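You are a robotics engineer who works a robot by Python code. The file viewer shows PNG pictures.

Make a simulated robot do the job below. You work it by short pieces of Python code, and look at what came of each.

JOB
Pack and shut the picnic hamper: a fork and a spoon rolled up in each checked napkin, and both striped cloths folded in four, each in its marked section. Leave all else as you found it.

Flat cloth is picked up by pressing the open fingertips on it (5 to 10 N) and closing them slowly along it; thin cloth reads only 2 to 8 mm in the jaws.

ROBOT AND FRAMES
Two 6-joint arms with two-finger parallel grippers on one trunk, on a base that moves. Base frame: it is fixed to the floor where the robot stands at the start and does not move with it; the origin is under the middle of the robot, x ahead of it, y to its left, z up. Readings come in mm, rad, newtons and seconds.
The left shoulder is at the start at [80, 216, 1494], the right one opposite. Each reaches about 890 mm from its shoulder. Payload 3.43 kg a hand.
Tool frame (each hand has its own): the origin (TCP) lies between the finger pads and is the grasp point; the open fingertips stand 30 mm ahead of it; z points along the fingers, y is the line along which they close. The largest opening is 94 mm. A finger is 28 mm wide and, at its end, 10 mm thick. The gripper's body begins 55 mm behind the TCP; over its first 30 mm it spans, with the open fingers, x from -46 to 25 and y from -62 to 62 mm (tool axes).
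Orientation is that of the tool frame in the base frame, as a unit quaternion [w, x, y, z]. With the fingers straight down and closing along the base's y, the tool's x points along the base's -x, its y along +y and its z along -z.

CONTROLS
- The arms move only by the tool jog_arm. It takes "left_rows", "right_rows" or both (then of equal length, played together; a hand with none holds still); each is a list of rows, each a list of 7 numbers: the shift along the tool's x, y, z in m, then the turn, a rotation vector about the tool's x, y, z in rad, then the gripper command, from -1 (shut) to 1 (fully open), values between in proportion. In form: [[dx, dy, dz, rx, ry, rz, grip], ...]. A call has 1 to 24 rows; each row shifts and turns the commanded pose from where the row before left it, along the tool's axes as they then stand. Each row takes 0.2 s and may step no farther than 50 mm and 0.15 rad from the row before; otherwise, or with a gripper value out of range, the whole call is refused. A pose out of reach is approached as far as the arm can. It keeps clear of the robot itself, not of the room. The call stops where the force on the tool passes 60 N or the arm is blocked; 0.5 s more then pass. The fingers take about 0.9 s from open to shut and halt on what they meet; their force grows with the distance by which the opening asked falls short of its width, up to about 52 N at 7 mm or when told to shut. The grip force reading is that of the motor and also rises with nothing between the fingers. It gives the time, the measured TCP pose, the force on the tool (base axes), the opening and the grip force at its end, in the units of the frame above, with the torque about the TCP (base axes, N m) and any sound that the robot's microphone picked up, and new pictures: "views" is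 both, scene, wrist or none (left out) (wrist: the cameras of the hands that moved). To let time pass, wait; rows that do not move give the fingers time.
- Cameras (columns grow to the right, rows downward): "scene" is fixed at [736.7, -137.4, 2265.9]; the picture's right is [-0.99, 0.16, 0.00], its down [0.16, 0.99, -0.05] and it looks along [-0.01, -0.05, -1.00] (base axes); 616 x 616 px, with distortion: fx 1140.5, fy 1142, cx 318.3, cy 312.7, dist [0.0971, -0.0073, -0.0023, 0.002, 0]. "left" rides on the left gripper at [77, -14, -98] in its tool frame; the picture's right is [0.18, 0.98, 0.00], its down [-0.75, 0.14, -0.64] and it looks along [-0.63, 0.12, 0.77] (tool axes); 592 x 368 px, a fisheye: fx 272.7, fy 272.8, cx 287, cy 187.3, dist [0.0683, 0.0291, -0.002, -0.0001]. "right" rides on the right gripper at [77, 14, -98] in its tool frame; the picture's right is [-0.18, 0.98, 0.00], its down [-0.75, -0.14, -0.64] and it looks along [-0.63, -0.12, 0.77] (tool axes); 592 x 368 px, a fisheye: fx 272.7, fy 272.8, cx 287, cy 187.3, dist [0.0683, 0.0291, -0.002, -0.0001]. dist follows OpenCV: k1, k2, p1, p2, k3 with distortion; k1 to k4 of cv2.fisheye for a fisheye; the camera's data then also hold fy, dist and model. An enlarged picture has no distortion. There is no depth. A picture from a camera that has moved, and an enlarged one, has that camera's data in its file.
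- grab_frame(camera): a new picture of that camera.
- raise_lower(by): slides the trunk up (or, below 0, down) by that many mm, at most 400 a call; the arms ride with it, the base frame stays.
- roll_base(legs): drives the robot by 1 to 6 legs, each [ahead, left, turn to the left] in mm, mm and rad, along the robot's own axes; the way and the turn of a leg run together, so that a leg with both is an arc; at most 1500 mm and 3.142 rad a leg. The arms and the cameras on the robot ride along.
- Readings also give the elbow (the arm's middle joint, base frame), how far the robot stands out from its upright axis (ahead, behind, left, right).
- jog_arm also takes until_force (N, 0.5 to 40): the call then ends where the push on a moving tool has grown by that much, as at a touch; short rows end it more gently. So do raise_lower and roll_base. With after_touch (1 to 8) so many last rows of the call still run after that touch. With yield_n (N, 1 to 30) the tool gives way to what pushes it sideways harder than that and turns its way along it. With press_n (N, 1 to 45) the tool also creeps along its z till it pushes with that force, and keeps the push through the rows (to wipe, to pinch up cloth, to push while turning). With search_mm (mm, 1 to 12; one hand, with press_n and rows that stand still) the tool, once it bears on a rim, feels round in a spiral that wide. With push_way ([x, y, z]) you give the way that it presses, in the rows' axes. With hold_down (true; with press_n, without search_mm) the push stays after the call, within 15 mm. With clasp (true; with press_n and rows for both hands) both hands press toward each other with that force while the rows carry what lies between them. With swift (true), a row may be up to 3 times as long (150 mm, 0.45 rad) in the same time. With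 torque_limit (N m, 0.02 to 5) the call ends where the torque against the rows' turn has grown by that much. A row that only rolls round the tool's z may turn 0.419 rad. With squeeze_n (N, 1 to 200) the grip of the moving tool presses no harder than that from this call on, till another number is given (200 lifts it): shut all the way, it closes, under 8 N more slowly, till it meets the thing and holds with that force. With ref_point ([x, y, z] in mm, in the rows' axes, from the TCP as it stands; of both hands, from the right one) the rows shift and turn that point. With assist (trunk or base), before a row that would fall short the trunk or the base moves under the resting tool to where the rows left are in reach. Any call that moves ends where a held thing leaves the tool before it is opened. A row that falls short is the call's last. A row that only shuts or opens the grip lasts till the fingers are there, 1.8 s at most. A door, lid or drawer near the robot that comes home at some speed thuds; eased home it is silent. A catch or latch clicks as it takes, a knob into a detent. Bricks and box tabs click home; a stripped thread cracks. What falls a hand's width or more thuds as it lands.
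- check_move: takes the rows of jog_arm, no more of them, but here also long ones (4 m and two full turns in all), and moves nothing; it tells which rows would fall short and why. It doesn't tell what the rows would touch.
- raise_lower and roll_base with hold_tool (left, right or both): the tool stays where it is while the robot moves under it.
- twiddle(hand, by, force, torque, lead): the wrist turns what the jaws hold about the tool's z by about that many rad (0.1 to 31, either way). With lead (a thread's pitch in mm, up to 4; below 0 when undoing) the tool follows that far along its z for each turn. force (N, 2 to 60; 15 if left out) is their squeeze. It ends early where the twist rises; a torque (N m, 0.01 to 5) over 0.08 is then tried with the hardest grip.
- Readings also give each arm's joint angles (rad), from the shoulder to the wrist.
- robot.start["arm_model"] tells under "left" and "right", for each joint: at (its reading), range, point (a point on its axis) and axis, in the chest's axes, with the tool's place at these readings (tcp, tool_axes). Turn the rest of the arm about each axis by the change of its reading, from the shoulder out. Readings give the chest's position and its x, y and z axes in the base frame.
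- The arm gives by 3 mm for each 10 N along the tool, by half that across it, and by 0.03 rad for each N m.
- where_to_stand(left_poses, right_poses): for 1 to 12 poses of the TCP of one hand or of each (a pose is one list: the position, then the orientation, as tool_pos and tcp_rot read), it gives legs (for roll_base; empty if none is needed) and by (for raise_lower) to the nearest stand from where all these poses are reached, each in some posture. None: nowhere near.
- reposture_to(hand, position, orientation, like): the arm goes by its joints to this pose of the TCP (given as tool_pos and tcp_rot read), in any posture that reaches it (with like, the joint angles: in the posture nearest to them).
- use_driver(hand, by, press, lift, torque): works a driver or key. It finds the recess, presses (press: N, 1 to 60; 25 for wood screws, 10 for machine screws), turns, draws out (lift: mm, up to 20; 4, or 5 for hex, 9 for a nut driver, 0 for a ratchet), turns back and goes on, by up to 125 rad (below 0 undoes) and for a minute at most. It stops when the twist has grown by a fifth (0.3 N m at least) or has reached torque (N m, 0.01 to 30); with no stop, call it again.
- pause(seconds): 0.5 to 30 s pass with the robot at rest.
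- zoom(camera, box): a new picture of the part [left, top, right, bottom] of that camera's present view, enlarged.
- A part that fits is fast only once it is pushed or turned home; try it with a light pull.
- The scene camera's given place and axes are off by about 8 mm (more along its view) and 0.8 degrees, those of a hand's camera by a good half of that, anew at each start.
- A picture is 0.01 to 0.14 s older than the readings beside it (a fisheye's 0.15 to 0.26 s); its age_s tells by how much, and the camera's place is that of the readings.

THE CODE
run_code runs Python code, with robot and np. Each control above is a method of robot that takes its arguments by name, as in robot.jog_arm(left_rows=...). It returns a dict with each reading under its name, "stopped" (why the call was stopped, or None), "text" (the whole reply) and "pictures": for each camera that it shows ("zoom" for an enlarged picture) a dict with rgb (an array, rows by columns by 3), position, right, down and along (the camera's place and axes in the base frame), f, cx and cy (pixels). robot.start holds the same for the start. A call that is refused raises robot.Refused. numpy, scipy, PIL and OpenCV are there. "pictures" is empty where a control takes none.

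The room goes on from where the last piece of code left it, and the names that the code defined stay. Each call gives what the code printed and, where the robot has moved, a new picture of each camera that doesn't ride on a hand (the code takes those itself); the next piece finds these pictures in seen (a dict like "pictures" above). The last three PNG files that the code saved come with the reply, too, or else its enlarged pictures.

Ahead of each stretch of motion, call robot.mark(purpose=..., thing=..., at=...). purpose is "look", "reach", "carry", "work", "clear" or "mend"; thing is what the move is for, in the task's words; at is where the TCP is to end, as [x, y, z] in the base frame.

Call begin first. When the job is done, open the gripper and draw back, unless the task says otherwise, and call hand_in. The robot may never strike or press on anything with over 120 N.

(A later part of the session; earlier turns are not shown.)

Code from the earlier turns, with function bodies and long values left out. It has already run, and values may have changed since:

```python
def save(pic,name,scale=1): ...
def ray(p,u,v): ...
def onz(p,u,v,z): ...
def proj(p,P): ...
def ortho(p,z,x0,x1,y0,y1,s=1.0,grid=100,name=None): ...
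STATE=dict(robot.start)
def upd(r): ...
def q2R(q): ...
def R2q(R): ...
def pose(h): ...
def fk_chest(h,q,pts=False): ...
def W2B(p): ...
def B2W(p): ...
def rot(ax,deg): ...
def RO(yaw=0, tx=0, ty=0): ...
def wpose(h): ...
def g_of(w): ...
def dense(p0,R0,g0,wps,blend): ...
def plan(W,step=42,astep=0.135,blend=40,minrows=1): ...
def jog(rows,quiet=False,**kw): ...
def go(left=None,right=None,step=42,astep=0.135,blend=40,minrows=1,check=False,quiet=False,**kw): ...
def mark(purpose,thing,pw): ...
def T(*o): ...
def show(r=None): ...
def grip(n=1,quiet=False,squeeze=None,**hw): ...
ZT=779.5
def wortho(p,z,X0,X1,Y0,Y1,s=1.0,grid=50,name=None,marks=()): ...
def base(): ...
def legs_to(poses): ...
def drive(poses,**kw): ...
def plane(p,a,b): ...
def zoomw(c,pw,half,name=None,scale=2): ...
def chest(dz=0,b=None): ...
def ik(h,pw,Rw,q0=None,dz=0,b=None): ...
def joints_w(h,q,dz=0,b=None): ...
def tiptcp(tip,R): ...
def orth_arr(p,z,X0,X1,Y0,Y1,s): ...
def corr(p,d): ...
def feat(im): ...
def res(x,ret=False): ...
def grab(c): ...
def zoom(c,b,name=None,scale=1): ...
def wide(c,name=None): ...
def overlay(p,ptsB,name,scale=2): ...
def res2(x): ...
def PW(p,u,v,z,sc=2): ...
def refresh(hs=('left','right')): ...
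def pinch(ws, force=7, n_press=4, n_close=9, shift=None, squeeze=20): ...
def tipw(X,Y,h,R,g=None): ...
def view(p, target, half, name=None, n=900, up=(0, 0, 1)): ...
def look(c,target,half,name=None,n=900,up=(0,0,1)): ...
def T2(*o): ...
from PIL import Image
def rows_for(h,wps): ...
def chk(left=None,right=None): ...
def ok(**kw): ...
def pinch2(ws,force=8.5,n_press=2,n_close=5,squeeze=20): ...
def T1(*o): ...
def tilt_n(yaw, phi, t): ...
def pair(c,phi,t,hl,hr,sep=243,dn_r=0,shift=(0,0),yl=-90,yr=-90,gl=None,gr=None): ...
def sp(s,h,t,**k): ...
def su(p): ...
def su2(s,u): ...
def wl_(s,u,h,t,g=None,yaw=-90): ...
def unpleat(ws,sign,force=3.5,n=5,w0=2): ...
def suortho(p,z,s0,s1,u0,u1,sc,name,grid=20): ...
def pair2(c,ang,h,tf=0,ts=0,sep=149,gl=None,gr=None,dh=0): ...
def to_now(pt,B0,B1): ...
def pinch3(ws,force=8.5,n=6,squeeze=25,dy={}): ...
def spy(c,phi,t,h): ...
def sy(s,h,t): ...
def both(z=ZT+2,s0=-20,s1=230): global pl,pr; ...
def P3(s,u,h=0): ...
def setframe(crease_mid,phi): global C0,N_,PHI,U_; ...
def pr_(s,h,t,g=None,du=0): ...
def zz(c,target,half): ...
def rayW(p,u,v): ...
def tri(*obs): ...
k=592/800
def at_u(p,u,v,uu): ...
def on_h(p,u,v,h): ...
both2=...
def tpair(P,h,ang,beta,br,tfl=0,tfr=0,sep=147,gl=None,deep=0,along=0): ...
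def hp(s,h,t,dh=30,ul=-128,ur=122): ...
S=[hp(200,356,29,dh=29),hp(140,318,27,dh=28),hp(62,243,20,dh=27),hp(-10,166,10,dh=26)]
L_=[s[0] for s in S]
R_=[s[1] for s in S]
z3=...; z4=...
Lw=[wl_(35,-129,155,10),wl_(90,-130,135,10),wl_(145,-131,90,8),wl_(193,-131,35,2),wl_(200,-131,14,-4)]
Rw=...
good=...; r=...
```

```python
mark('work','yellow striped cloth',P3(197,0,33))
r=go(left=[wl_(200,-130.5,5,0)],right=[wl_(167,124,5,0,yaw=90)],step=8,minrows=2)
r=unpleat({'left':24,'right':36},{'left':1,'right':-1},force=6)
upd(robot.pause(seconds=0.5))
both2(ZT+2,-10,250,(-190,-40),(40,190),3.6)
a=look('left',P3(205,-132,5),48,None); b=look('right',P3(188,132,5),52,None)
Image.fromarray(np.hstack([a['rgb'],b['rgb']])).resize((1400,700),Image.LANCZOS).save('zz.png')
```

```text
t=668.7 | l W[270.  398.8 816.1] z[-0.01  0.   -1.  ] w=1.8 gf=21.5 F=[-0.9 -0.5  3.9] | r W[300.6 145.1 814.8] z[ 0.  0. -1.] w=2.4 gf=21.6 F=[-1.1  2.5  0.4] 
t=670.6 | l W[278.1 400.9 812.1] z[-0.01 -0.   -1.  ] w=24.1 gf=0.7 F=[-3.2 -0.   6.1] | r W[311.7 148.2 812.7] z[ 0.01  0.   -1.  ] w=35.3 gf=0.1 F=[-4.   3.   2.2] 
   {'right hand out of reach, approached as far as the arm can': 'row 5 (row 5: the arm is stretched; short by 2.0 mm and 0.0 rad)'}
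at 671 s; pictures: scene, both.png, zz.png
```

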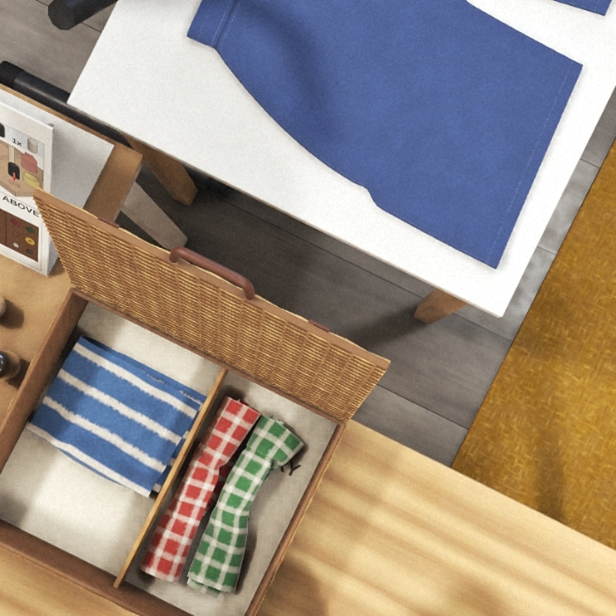

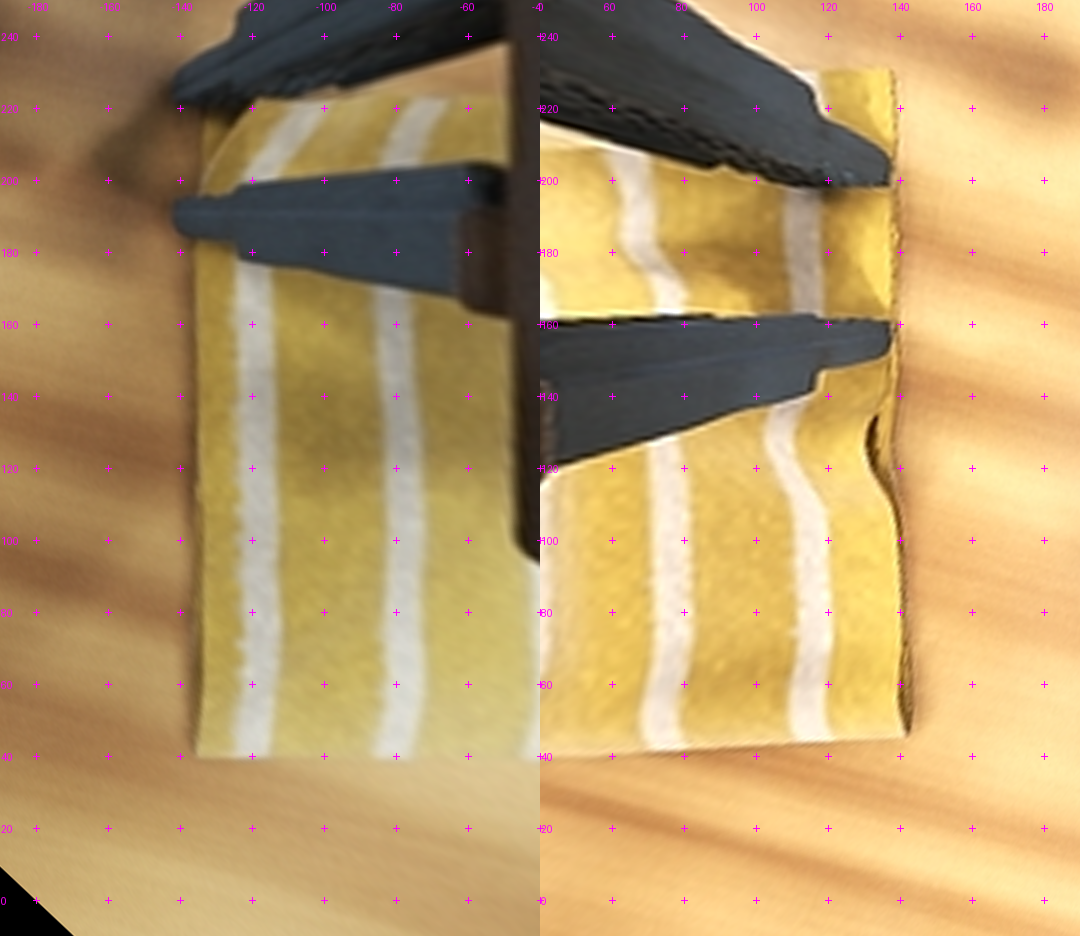

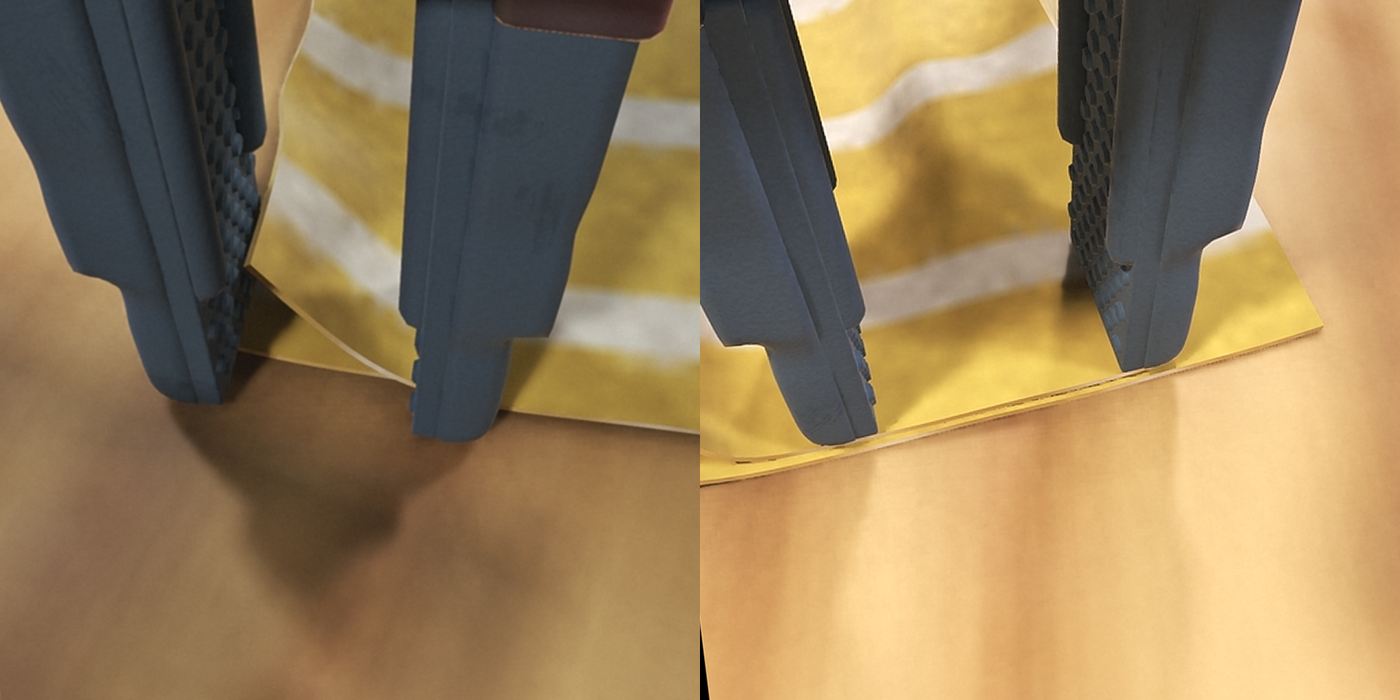

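```python
mark('work','yellow striped cloth',P3(211,124,33))
Lw=[wl_(210,-131,25,0,g_of(30)),wl_(205,-115,100,0,g_of(50),yaw=-105),wl_(200,-90,165,0,g_of(70),yaw=-130)]
Rw=[wl_(181,124,22,0,g_of(34),yaw=90),wl_(200,124,60,-1,g_of(26),yaw=90),wl_(210,124,100,-3,g_of(22),yaw=90)]
if ok(left=Lw,right=Rw,step=30):
    go(left=Lw,right=Rw,step=30)
    r=upd(robot.raise_lower(by=-80)); show(r)
    upd(robot.pause(seconds=0.5))
    pl=wide('left'); pr=wide('right')
    suortho(pl,ZT+3,10,260,-170,170,3.2,'sl.png'); suortho(pr,ZT+2,100,260,20,180,5,'sr.png')
    b=look('right',P3(200,130,3),52,None); Image.fromarray(b['rgb']).save('zz.png')
```

```text
7 every row is in reach
t=673.3 | l W[278.4 361.  970.7] z[ 0.  0. -1.] w=70.3 gf=0.0 F=[ 0.8  1.2 -4.3] | r W[345.6 157.  907.1] z[-0.06 -0.02 -1.  ] w=21.7 gf=0.0 F=[-1.6  0.8 -2.3] 
t=674.8 | l W[278.4 361.1 891.5] z[ 0.  0. -1.] w=70.3 gf=0.1 F=[-0.6  1.5 -0.3] | r W[345.7 156.9 827.4] z[-0.06 -0.02 -1.  ] w=21.7 gf=0.1 F=[-1.3  1.2  0.4]
at 675 s; pictures: scene, sl.png, sr.png, zz.png
```

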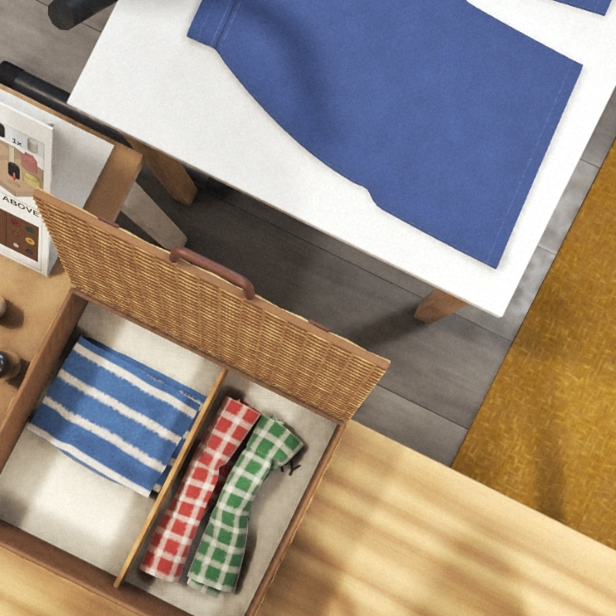

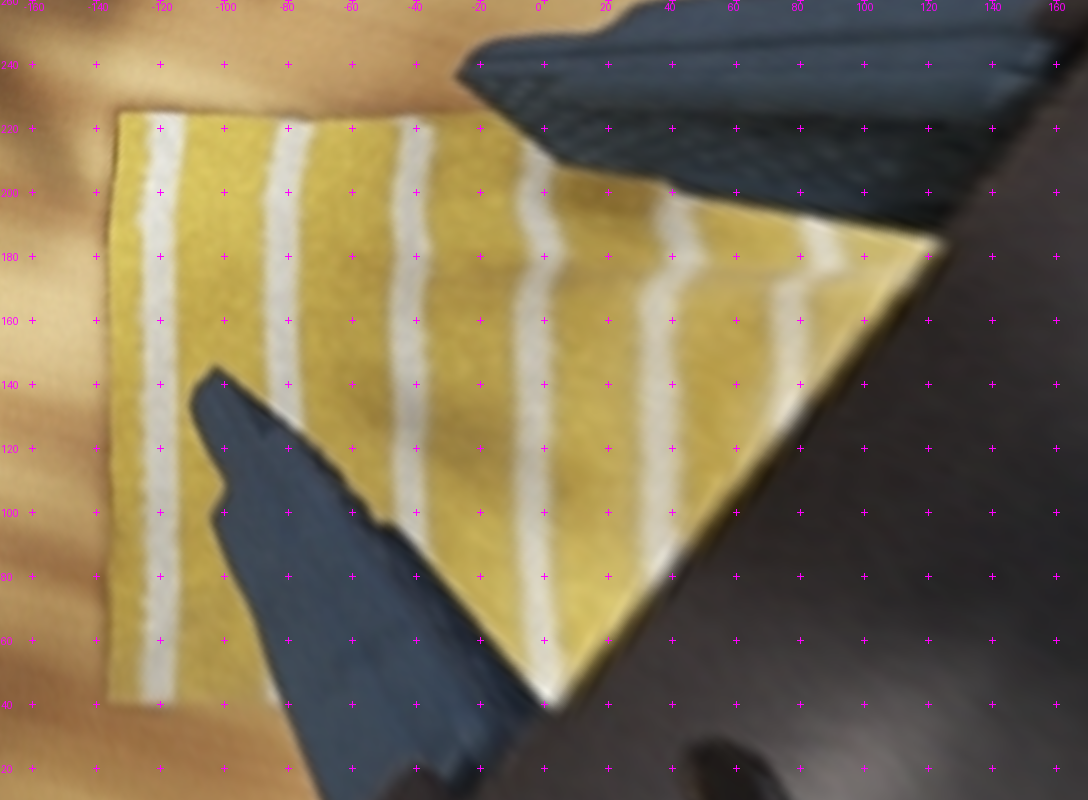

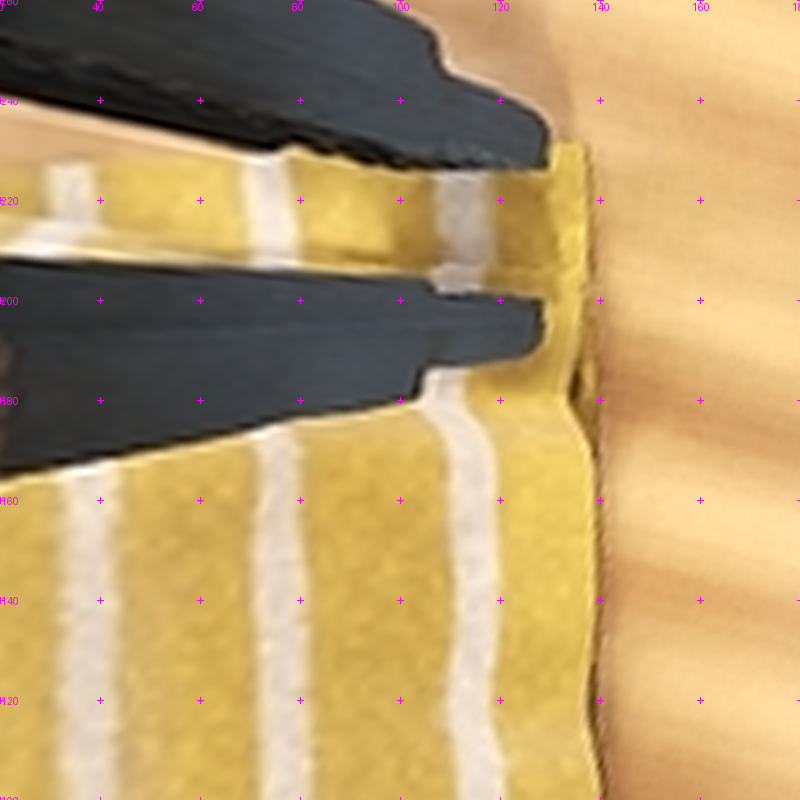

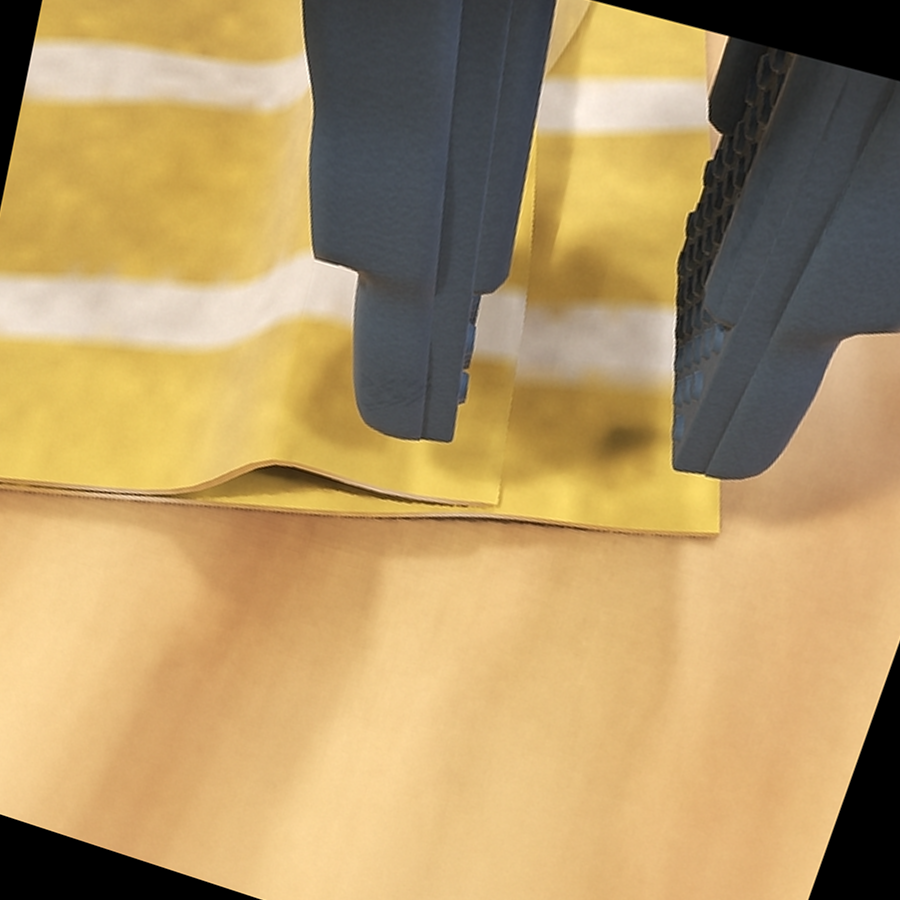

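```python
Rw=[wl_(213.5,124,4.5,-3,g_of(21.7),yaw=90)]
if ok(right=[wl_(222,124,0,-3,g_of(21.7),yaw=90)],step=10):
    go(right=Rw,step=10,quiet=True)
    rows=[[0,0,0,0,0,0,g_of(21.7)]]*3+[[0,0,0,0,0,0,g_of(17)]]+[[0,-0.0021,0,0,0,0,g_of(w)] for w in (13,9,5,5)]+[[0,0,0,0,0,0,g_of(5)]]*2
    jog({'right':rows},press_n=7)
    upd(robot.pause(seconds=0.5))
    pr=wide('right'); suortho(pr,ZT+2,20,260,20,180,4,'sr.png')
    b=look('right',P3(205,130,3),52,None); Image.fromarray(b['rgb']).save('zz.png')
```

```text
3 every row is in reach
t=678.9 | l W[277.4 361.4 891.6] z[ 0.  0. -1.] w=70.3 gf=0.1 F=[-2.3 -0.4 -2. ] | r W[354.  159.4 812. ] z[-0.05 -0.01 -1.  ] w=4.5 gf=1.6 F=[-4.5  0.7  7.5] 
   {'left_mean force': [0.99, 2.07, -2.01], 'right_mean force': [2.98, 3.44, 8.42]}
at 679 s; pictures: scene, sr.png, zz.png
```

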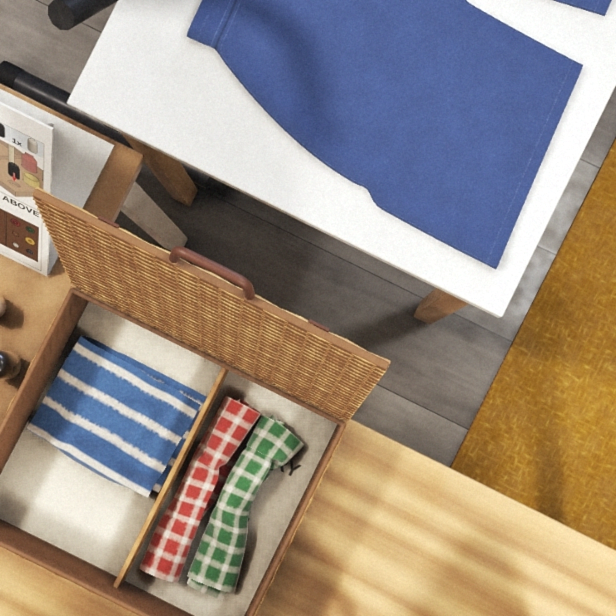

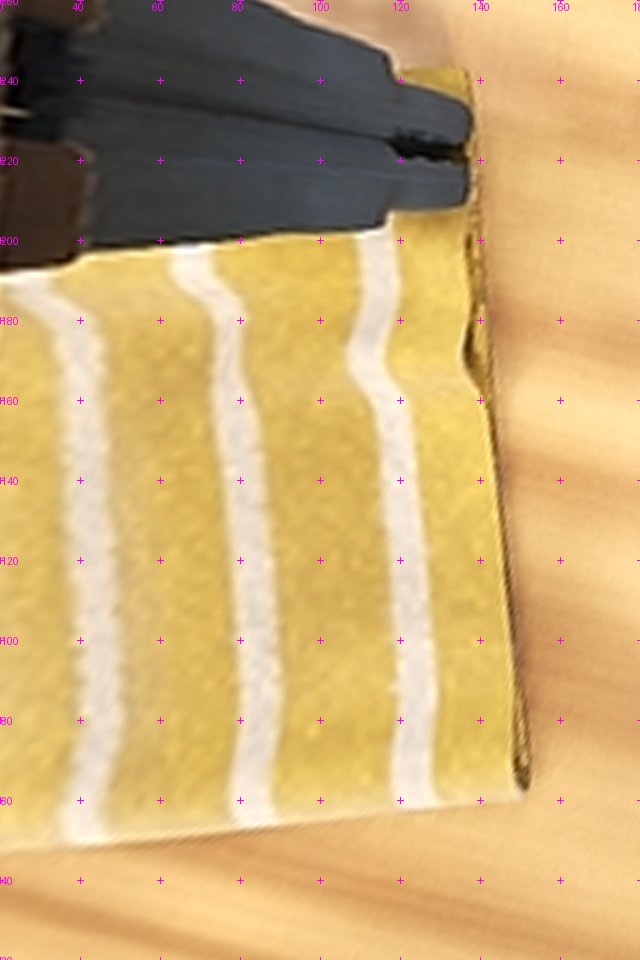

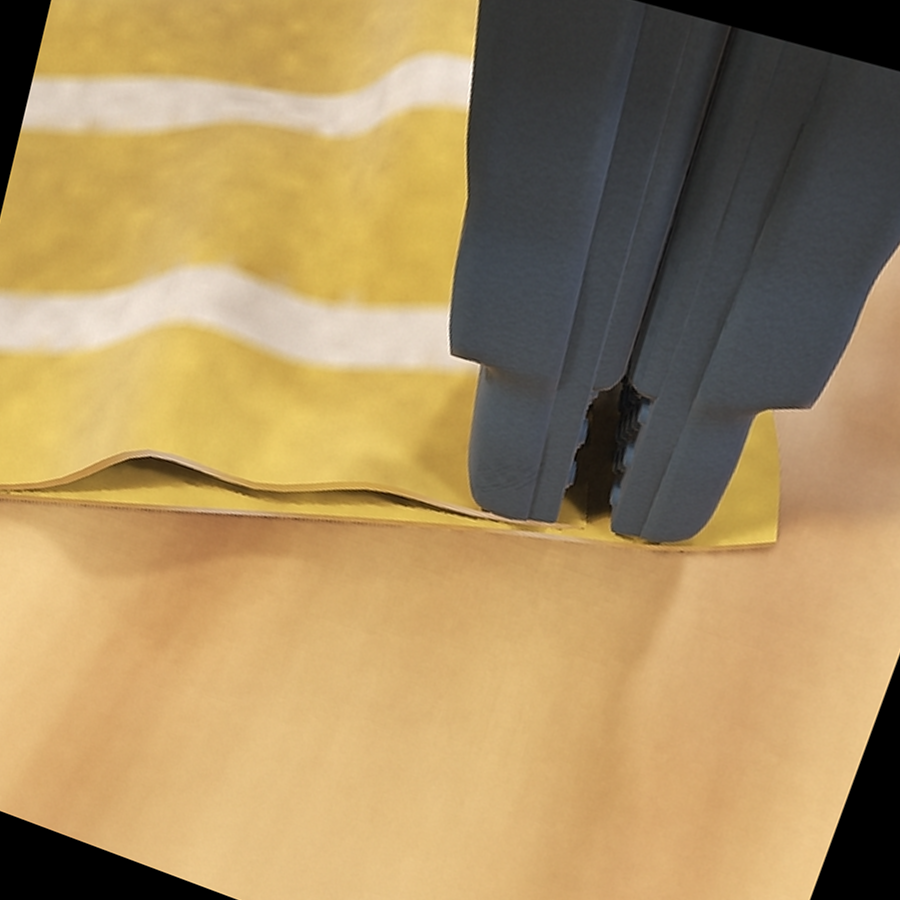

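```python
setframe(su2(228,-3),20.5)
Lw=[wl_(176,-80,85,0,g_of(76),yaw=-142),wl_(170,-45,90,0,g_of(82),yaw=-165),wl_(165,0,90,0,g_of(86),yaw=-180)]
p=su(wpose('right')[0]); print(p)
Rw=[wl_(p[0]-1,p[1],28,-2,g_of(10),yaw=84),wl_(100,100,80,0,g_of(50),yaw=50),wl_(17,0,90,0,g_of(86),yaw=0)]
if ok(left=Lw,right=Rw,step=34):
    mark('reach','yellow striped cloth',P3(91,0,120))
    go(left=Lw,right=Rw,step=34)
    upd(robot.pause(seconds=0.5))
    pl=wide('left'); pr=wide('right')
    suortho(pl,ZT+3,-30,220,-170,170,3.2,'sl.png'); suortho(pr,ZT+3,-30,220,-170,170,3.2,'sr.png'); print(STATE['chest position'])
```

```text
[166.  125.5]
12 every row is in reach
t=682.3 | l W[309.4 276.  898.9] z[-0.  0. -1.] w=84.3 gf=0.1 F=[ 0.3  1.3 -1.4] | r W[170.4 225.4 895.2] z[ 0.01  0.   -1.  ] w=85.8 gf=0.0 F=[-0.1  1.7 -0.8] 
[1106.0, 633.4, 1419.5]
at 683 s; pictures: scene, sl.png, sr.png
```

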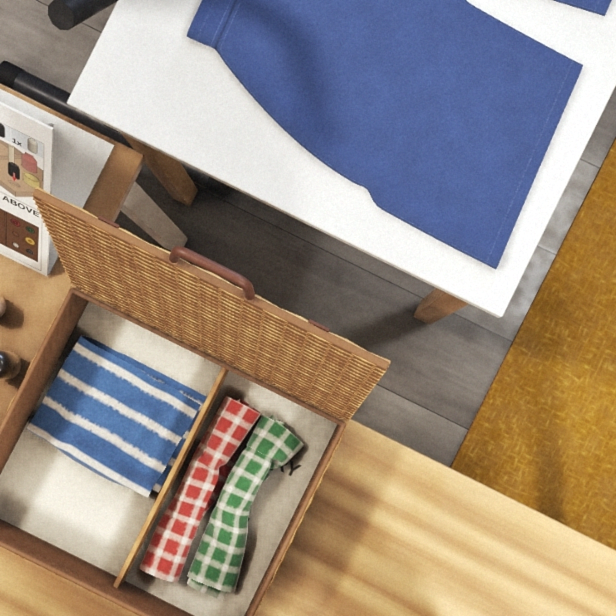

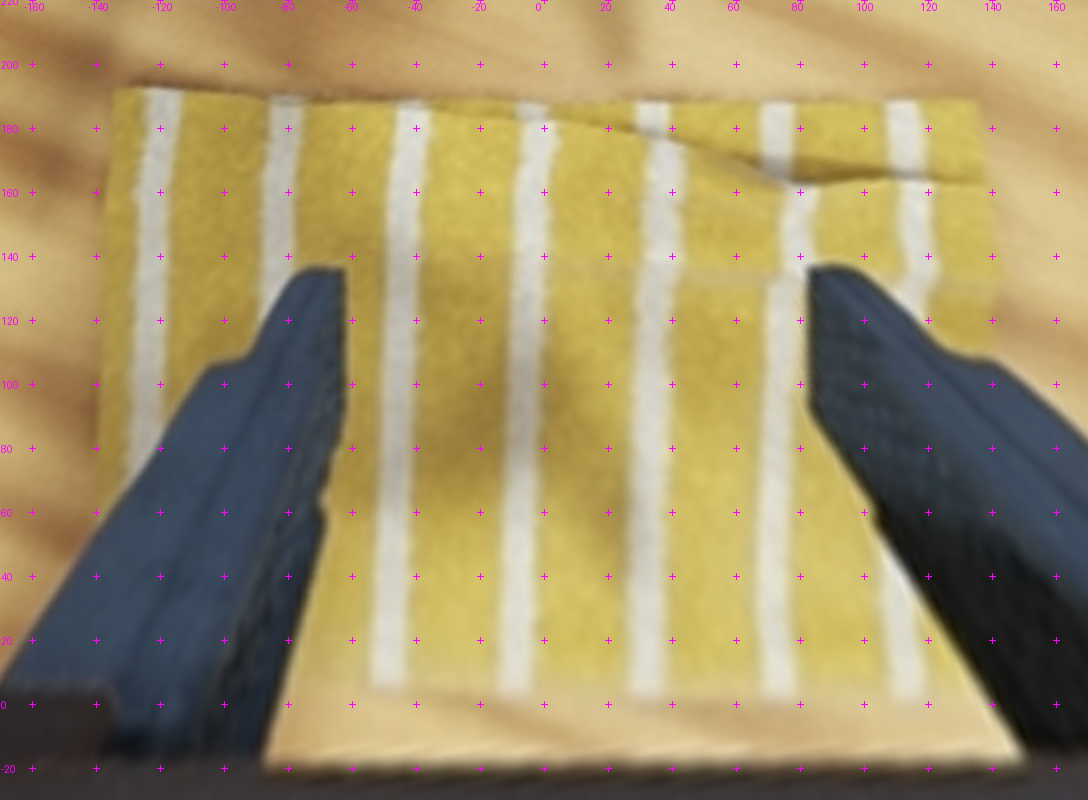

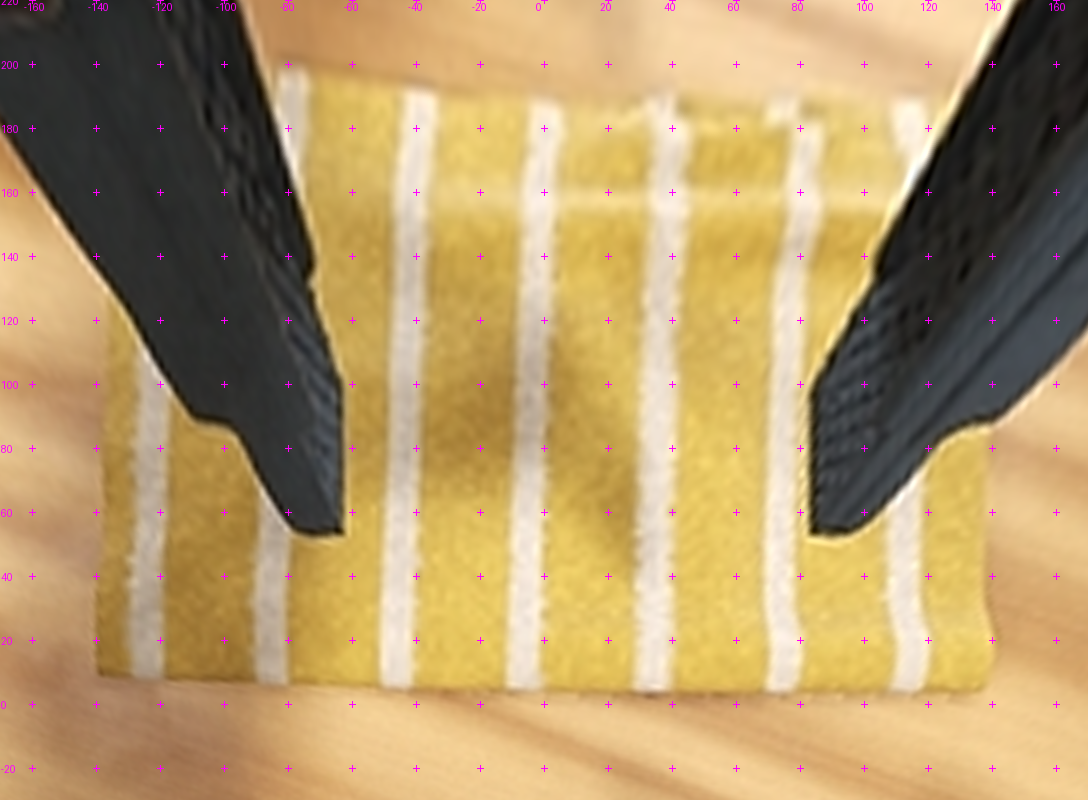

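```python
mark('reach','yellow striped cloth',P3(93,-1,33))
r=upd(robot.raise_lower(by=-72)); show(r)
Lw=[wl_(166,1,5,0,g_of(86),yaw=-179)]; Rw=[wl_(21,-2.5,5,0,g_of(86),yaw=-1)]
if ok(left=Lw,right=Rw,step=10):
    go(left=Lw,right=Rw,step=10)
    mark('work','yellow striped cloth',P3(93,-1,32))
    r=pinch({'left':86,'right':86},force=9,n_press=3,n_close=9)
    upd(robot.pause(seconds=0.5)); show()
    a=look('left',P3(178,0,14),60,None); b=look('right',P3(12,-2,14),60,None)
    Image.fromarray(np.hstack([a['rgb'],b['rgb']])).resize((1600,800),Image.LANCZOS).save('zz.png')
```

```text
t=684.2 | l W[309.4 276.8 826.7] z[-0.  0. -1.] w=84.3 gf=0.0 F=[ 0.3  0.7 -1.3] | r W[171.1 224.9 824. ] z[ 0.01  0.   -1.  ] w=85.8 gf=0.0 F=[-2.4  1.5  0. ] 
2 every row is in reach
t=685.0 | l W[310.1 275.9 814. ] z[ 0. -0. -1.] w=84.3 gf=0.2 F=[ 1.4  0.3 -1. ] | r W[172.5 228.6 813.6] z[ 0. -0. -1.] w=85.8 gf=0.0 F=[-2.1  1.8  0.8] 
t=696.2 | l W[310.9 274.8 812.5] z[ 0.01 -0.   -1.  ] w=10.8 gf=16.5 F=[-1.  -1.8  7.9] | r W[173.1 229.  811.6] z[ 0.01 -0.   -1.  ] w=5.9 gf=22.6 F=[-2.   1.5 10. ] 
   {'left_mean force': [0.51, 0.36, 8.82], 'right_mean force': [2.37, 0.47, 8.72]}
t=696.8 | l W[310.9 274.8 812.5] z[ 0.01 -0.   -1.  ] w=10.8 gf=17.0 F=[-1.1 -1.5  8. ] | r W[173.1 229.  811.6] z[ 0.01  0.   -1.  ] w=5.9 gf=22.8 F=[-1.8  1.5  9.6]
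at 697 s; pictures: scene, zz.png
```

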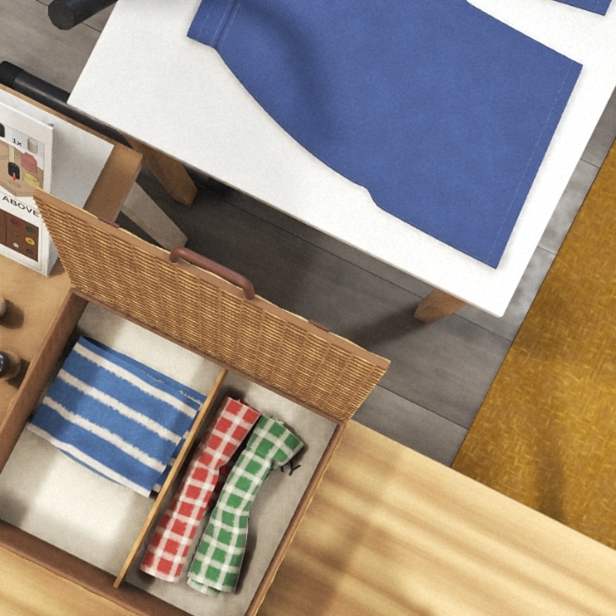

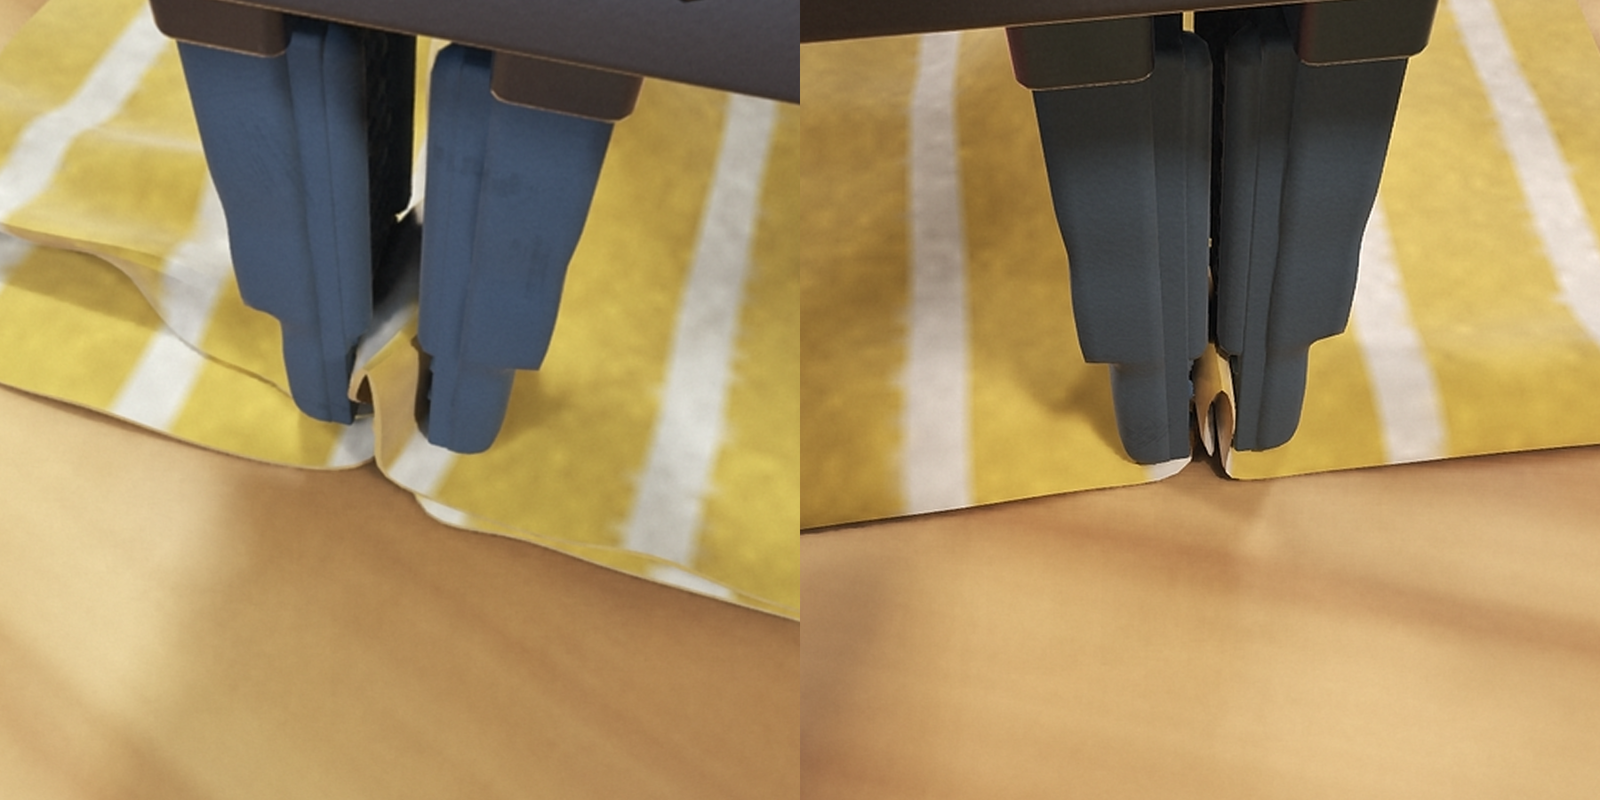

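```python
r=jog({'left':[[0,0,0,0,0,0,-1.]]*5},squeeze_n=50)
upd(robot.pause(seconds=0.5)); show()
a=look('left',P3(180,0,18),30,None); Image.fromarray(a['rgb']).save('zz.png')
```

```text
t=697.8 | l W[310.8 275.  812.5] z[ 0.01 -0.   -1.  ] w=8.8 gf=36.4 F=[-0.5  0.6  5.2] | r W[173.1 229.  811.6] z[ 0.01 -0.   -1.  ] w=5.9 gf=22.6 F=[-1.5  1.1  9.2] 
   {'left_mean force': [-0.08, 0.67, 6.02], 'right_mean force': [1.94, 0.63, 9.32]}
t=698.3 | l W[310.8 275.  812.5] z[ 0.01 -0.   -1.  ] w=8.8 gf=35.7 F=[-0.5  0.6  5.2] | r W[173.1 229.  811.6] z[ 0.01 -0.   -1.  ] w=5.9 gf=22.3 F=[-1.5  1.3  9.3]
at 698 s; pictures: scene, zz.png
```

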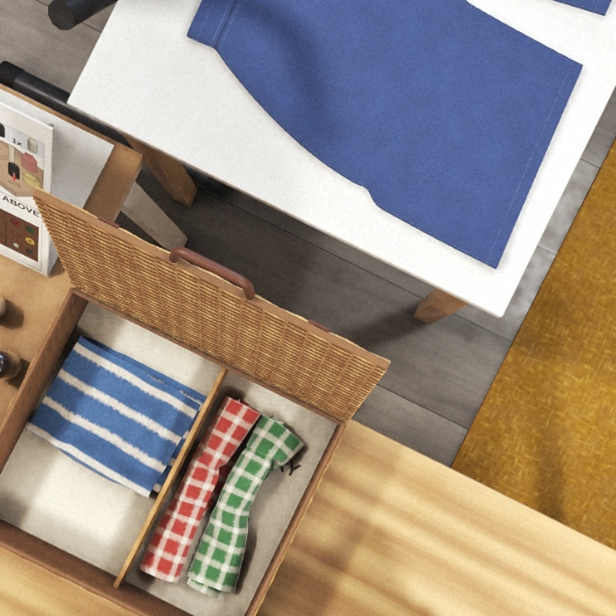

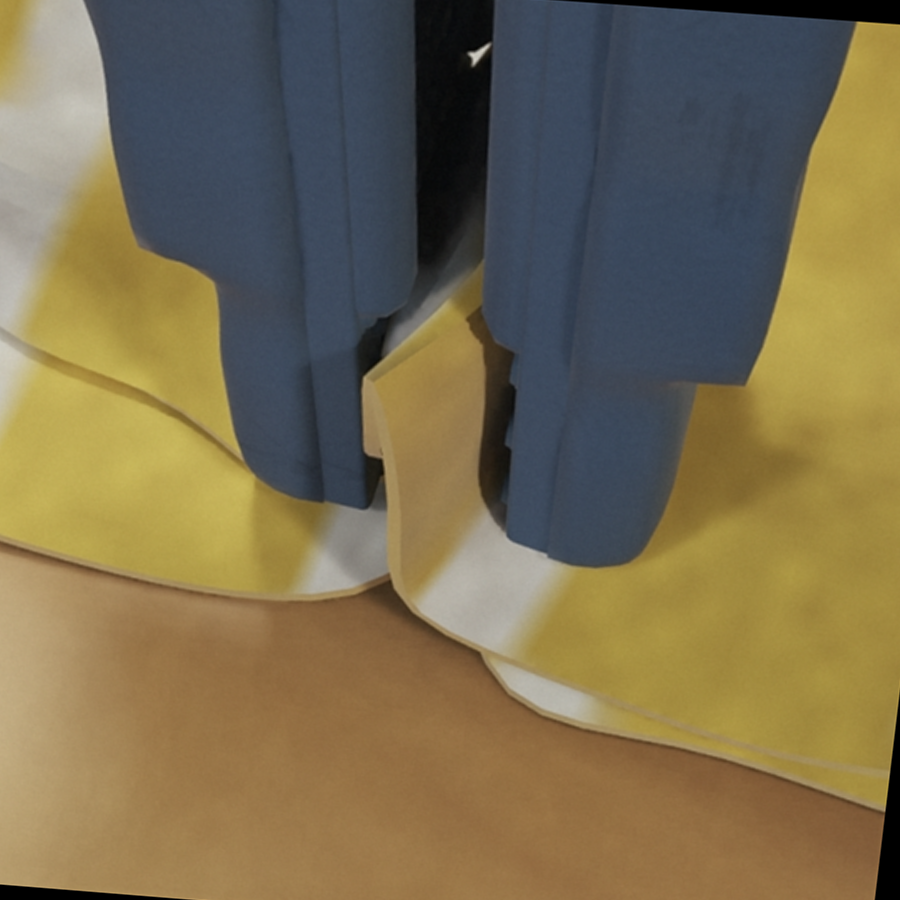

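```python
mark('carry','yellow striped cloth, folded in four',np.array([395,765,840.]))
r=upd(robot.raise_lower(by=48)); show(r)
upd(robot.pause(seconds=0.6)); show()
a=look('left',P3(185,0,35),70,None); b=look('right',P3(8,-2,35),70,None)
Image.fromarray(np.hstack([a['rgb'],b['rgb']])).resize((1600,800),Image.LANCZOS).save('zz.png')
```

```text
t=699.5 | l W[310.9 275.7 855.7] z[ 0.  0. -1.] w=8.8 gf=35.2 F=[-0.6 -1.8 -2.6] | r W[173.6 228.3 854.9] z[-0. -0. -1.] w=5.9 gf=22.6 F=[-2.4  2.  -2.4] 
t=700.1 | l W[310.5 275.8 855.7] z[ 0.  0. -1.] w=8.8 gf=34.6 F=[ 0.3 -1.4 -1.5] | r W[173.  228.6 855.1] z[-0. -0. -1.] w=5.9 gf=21.9 F=[-1.7  1.7 -2.5]
at 700 s; pictures: scene, zz.png
```

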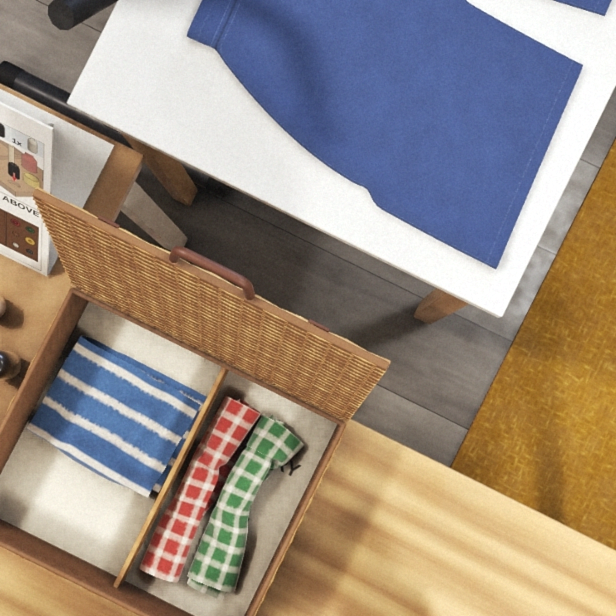

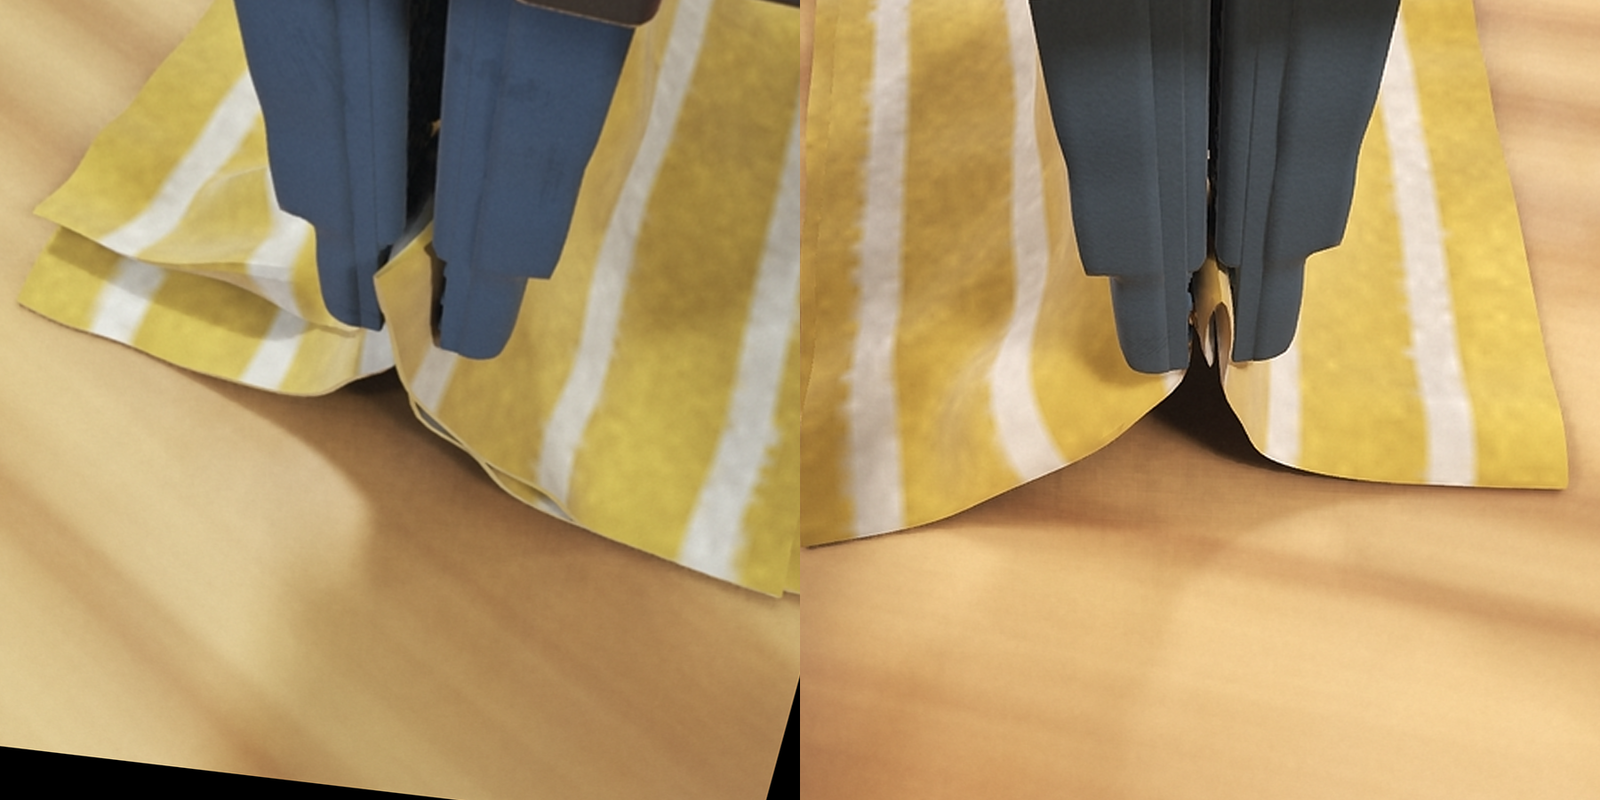

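```python
upd(robot.raise_lower(by=62)); show(); print(STATE['chest position'])
B0=base(); B1=np.array([-215,490,np.radians(6)])
cf=to_now((514,764.5),B0,B1); af=90+np.degrees(B0[2]-B1[2]); print(cf,af)
SP=144.5
S=[pair2((250,280),30,180,5,0,sep=SP),pair2((268,350),48,228,12,1,sep=SP),pair2((345,460),68,240,24,4,sep=SP),pair2(cf,af,240,34,8,sep=SP)]
L_=[s[0] for s in S]; R_=[s[1] for s in S]
if ok(left=L_,right=R_,step=32):
    go(left=L_,right=R_,step=32)
    upd(robot.pause(seconds=0.6))
    p,R=wpose('right'); b=look('right',p+30*R[:,2]+np.array([0,20,-55.]),90,None)
    p,R=wpose('left'); a=look('left',p+30*R[:,2]+np.array([0,-20,-55.]),90,None)
    Image.fromarray(np.hstack([a['rgb'],b['rgb']])).resize((1600,800),Image.LANCZOS).save('zz.png')
```

```text
t=701.4 | l W[310.4 275.6 917.5] z[ 0.  0. -1.] w=8.8 gf=34.6 F=[-0.4  0.9  0.5] | r W[172.6 228.6 916.3] z[-0. -0. -1.] w=5.9 gf=22.3 F=[-1.   1.1 -1.4] 
[1105.5, 633.1, 1457.2]
[518.28607806 560.76007527] 81.44393278826102
17 every row is in reach
t=705.6 | l W[ 512.4  630.5 1043.3] z[ 0.57  0.05 -0.82] w=9.1 gf=37.3 F=[-0.2 -0.  -0.3] | r W[ 489.8  487.3 1045.6] z[ 0.57  0.06 -0.82] w=5.2 gf=19.1 F=[-3.7  2.5 -1.9]
at 707 s; pictures: scene, zz.png
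```

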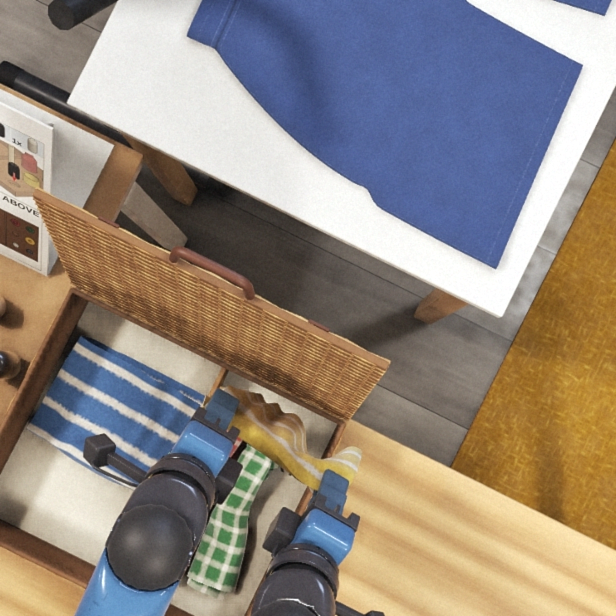

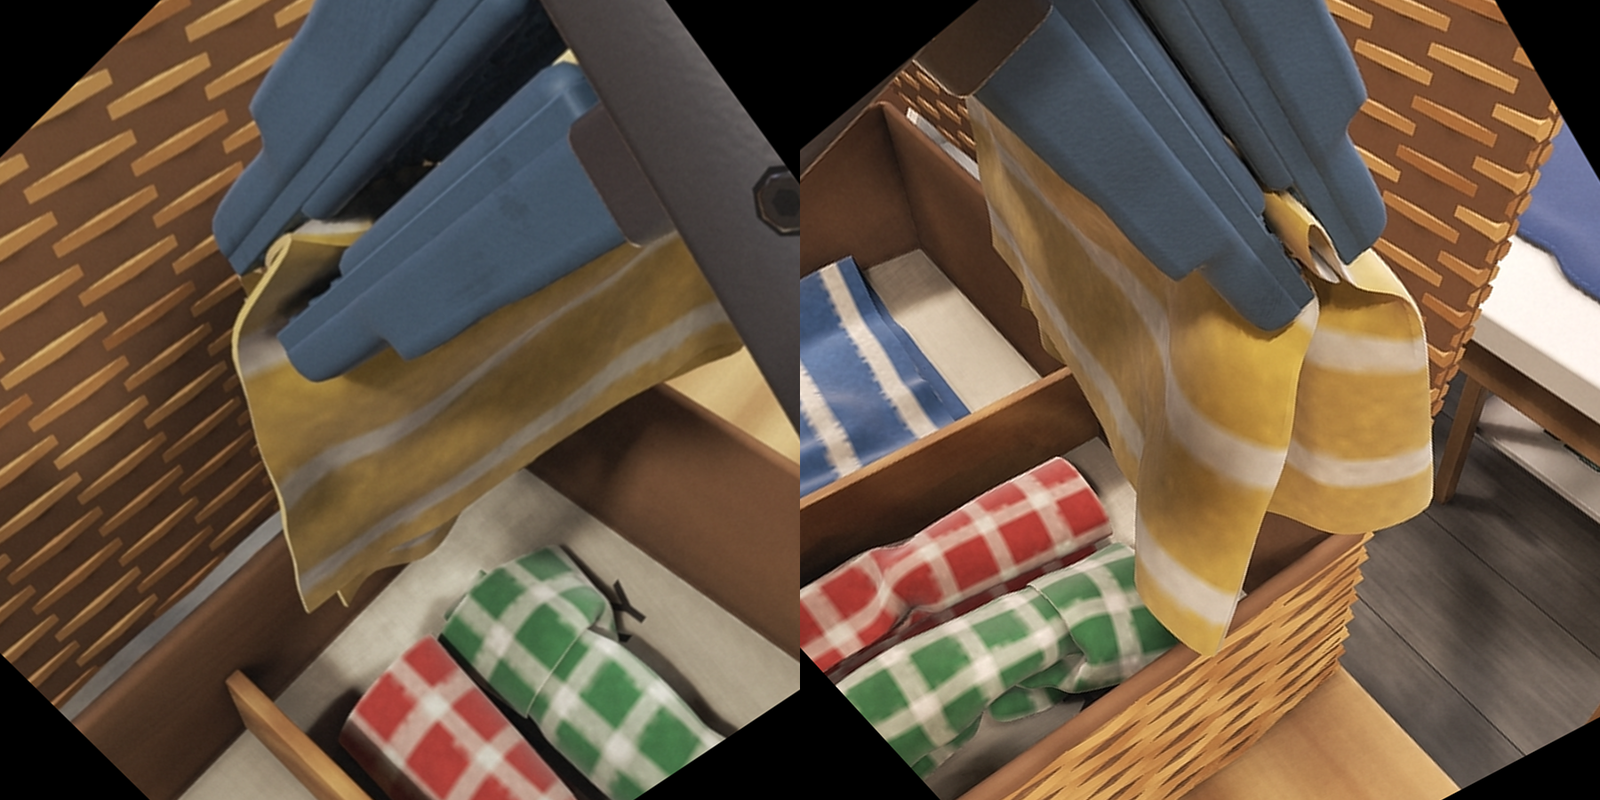

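```python
drive([(B1[0],B1[1],6)]); upd(robot.pause(seconds=0.8)); print(base()); show()
for h in ('left','right'):
    p,R=wpose(h); print(h,(p+30*R[:,2]).round(1))
pl=wide('left','l.png'); pr=wide('right','r.png')
zs=zoom('scene',[0,260,300,560],'z.png',1.5)
```

```text
legs [[31.23, 91.42, 0.15]] base [-213.  491.] 6.4
t=709.8 | l W[ 498.7  841.4 1040.8] z[ 0.55  0.13 -0.82] w=9.1 gf=37.7 F=[-0.1  0.2  0.7] | r W[ 497.3  696.5 1044.1] z[ 0.55  0.13 -0.82] w=4.9 gf=18.0 F=[-3.8  1.5 -0.7] 
[-213.06129391  491.05399401    0.11238821]
t=710.8 | l W[ 497.8  834.9 1043.6] z[ 0.55  0.14 -0.82] w=9.1 gf=37.1 F=[-0.1  0.5  0.4] | r W[ 496.7  690.  1045.8] z[ 0.55  0.14 -0.82] w=4.9 gf=18.3 F=[-4.   1.5 -1.5] 
left [ 514.4  839.  1018.9]
right [ 513.3  694.1 1021.2]
at 711 s; pictures: scene, l.png, r.png, z.png
```

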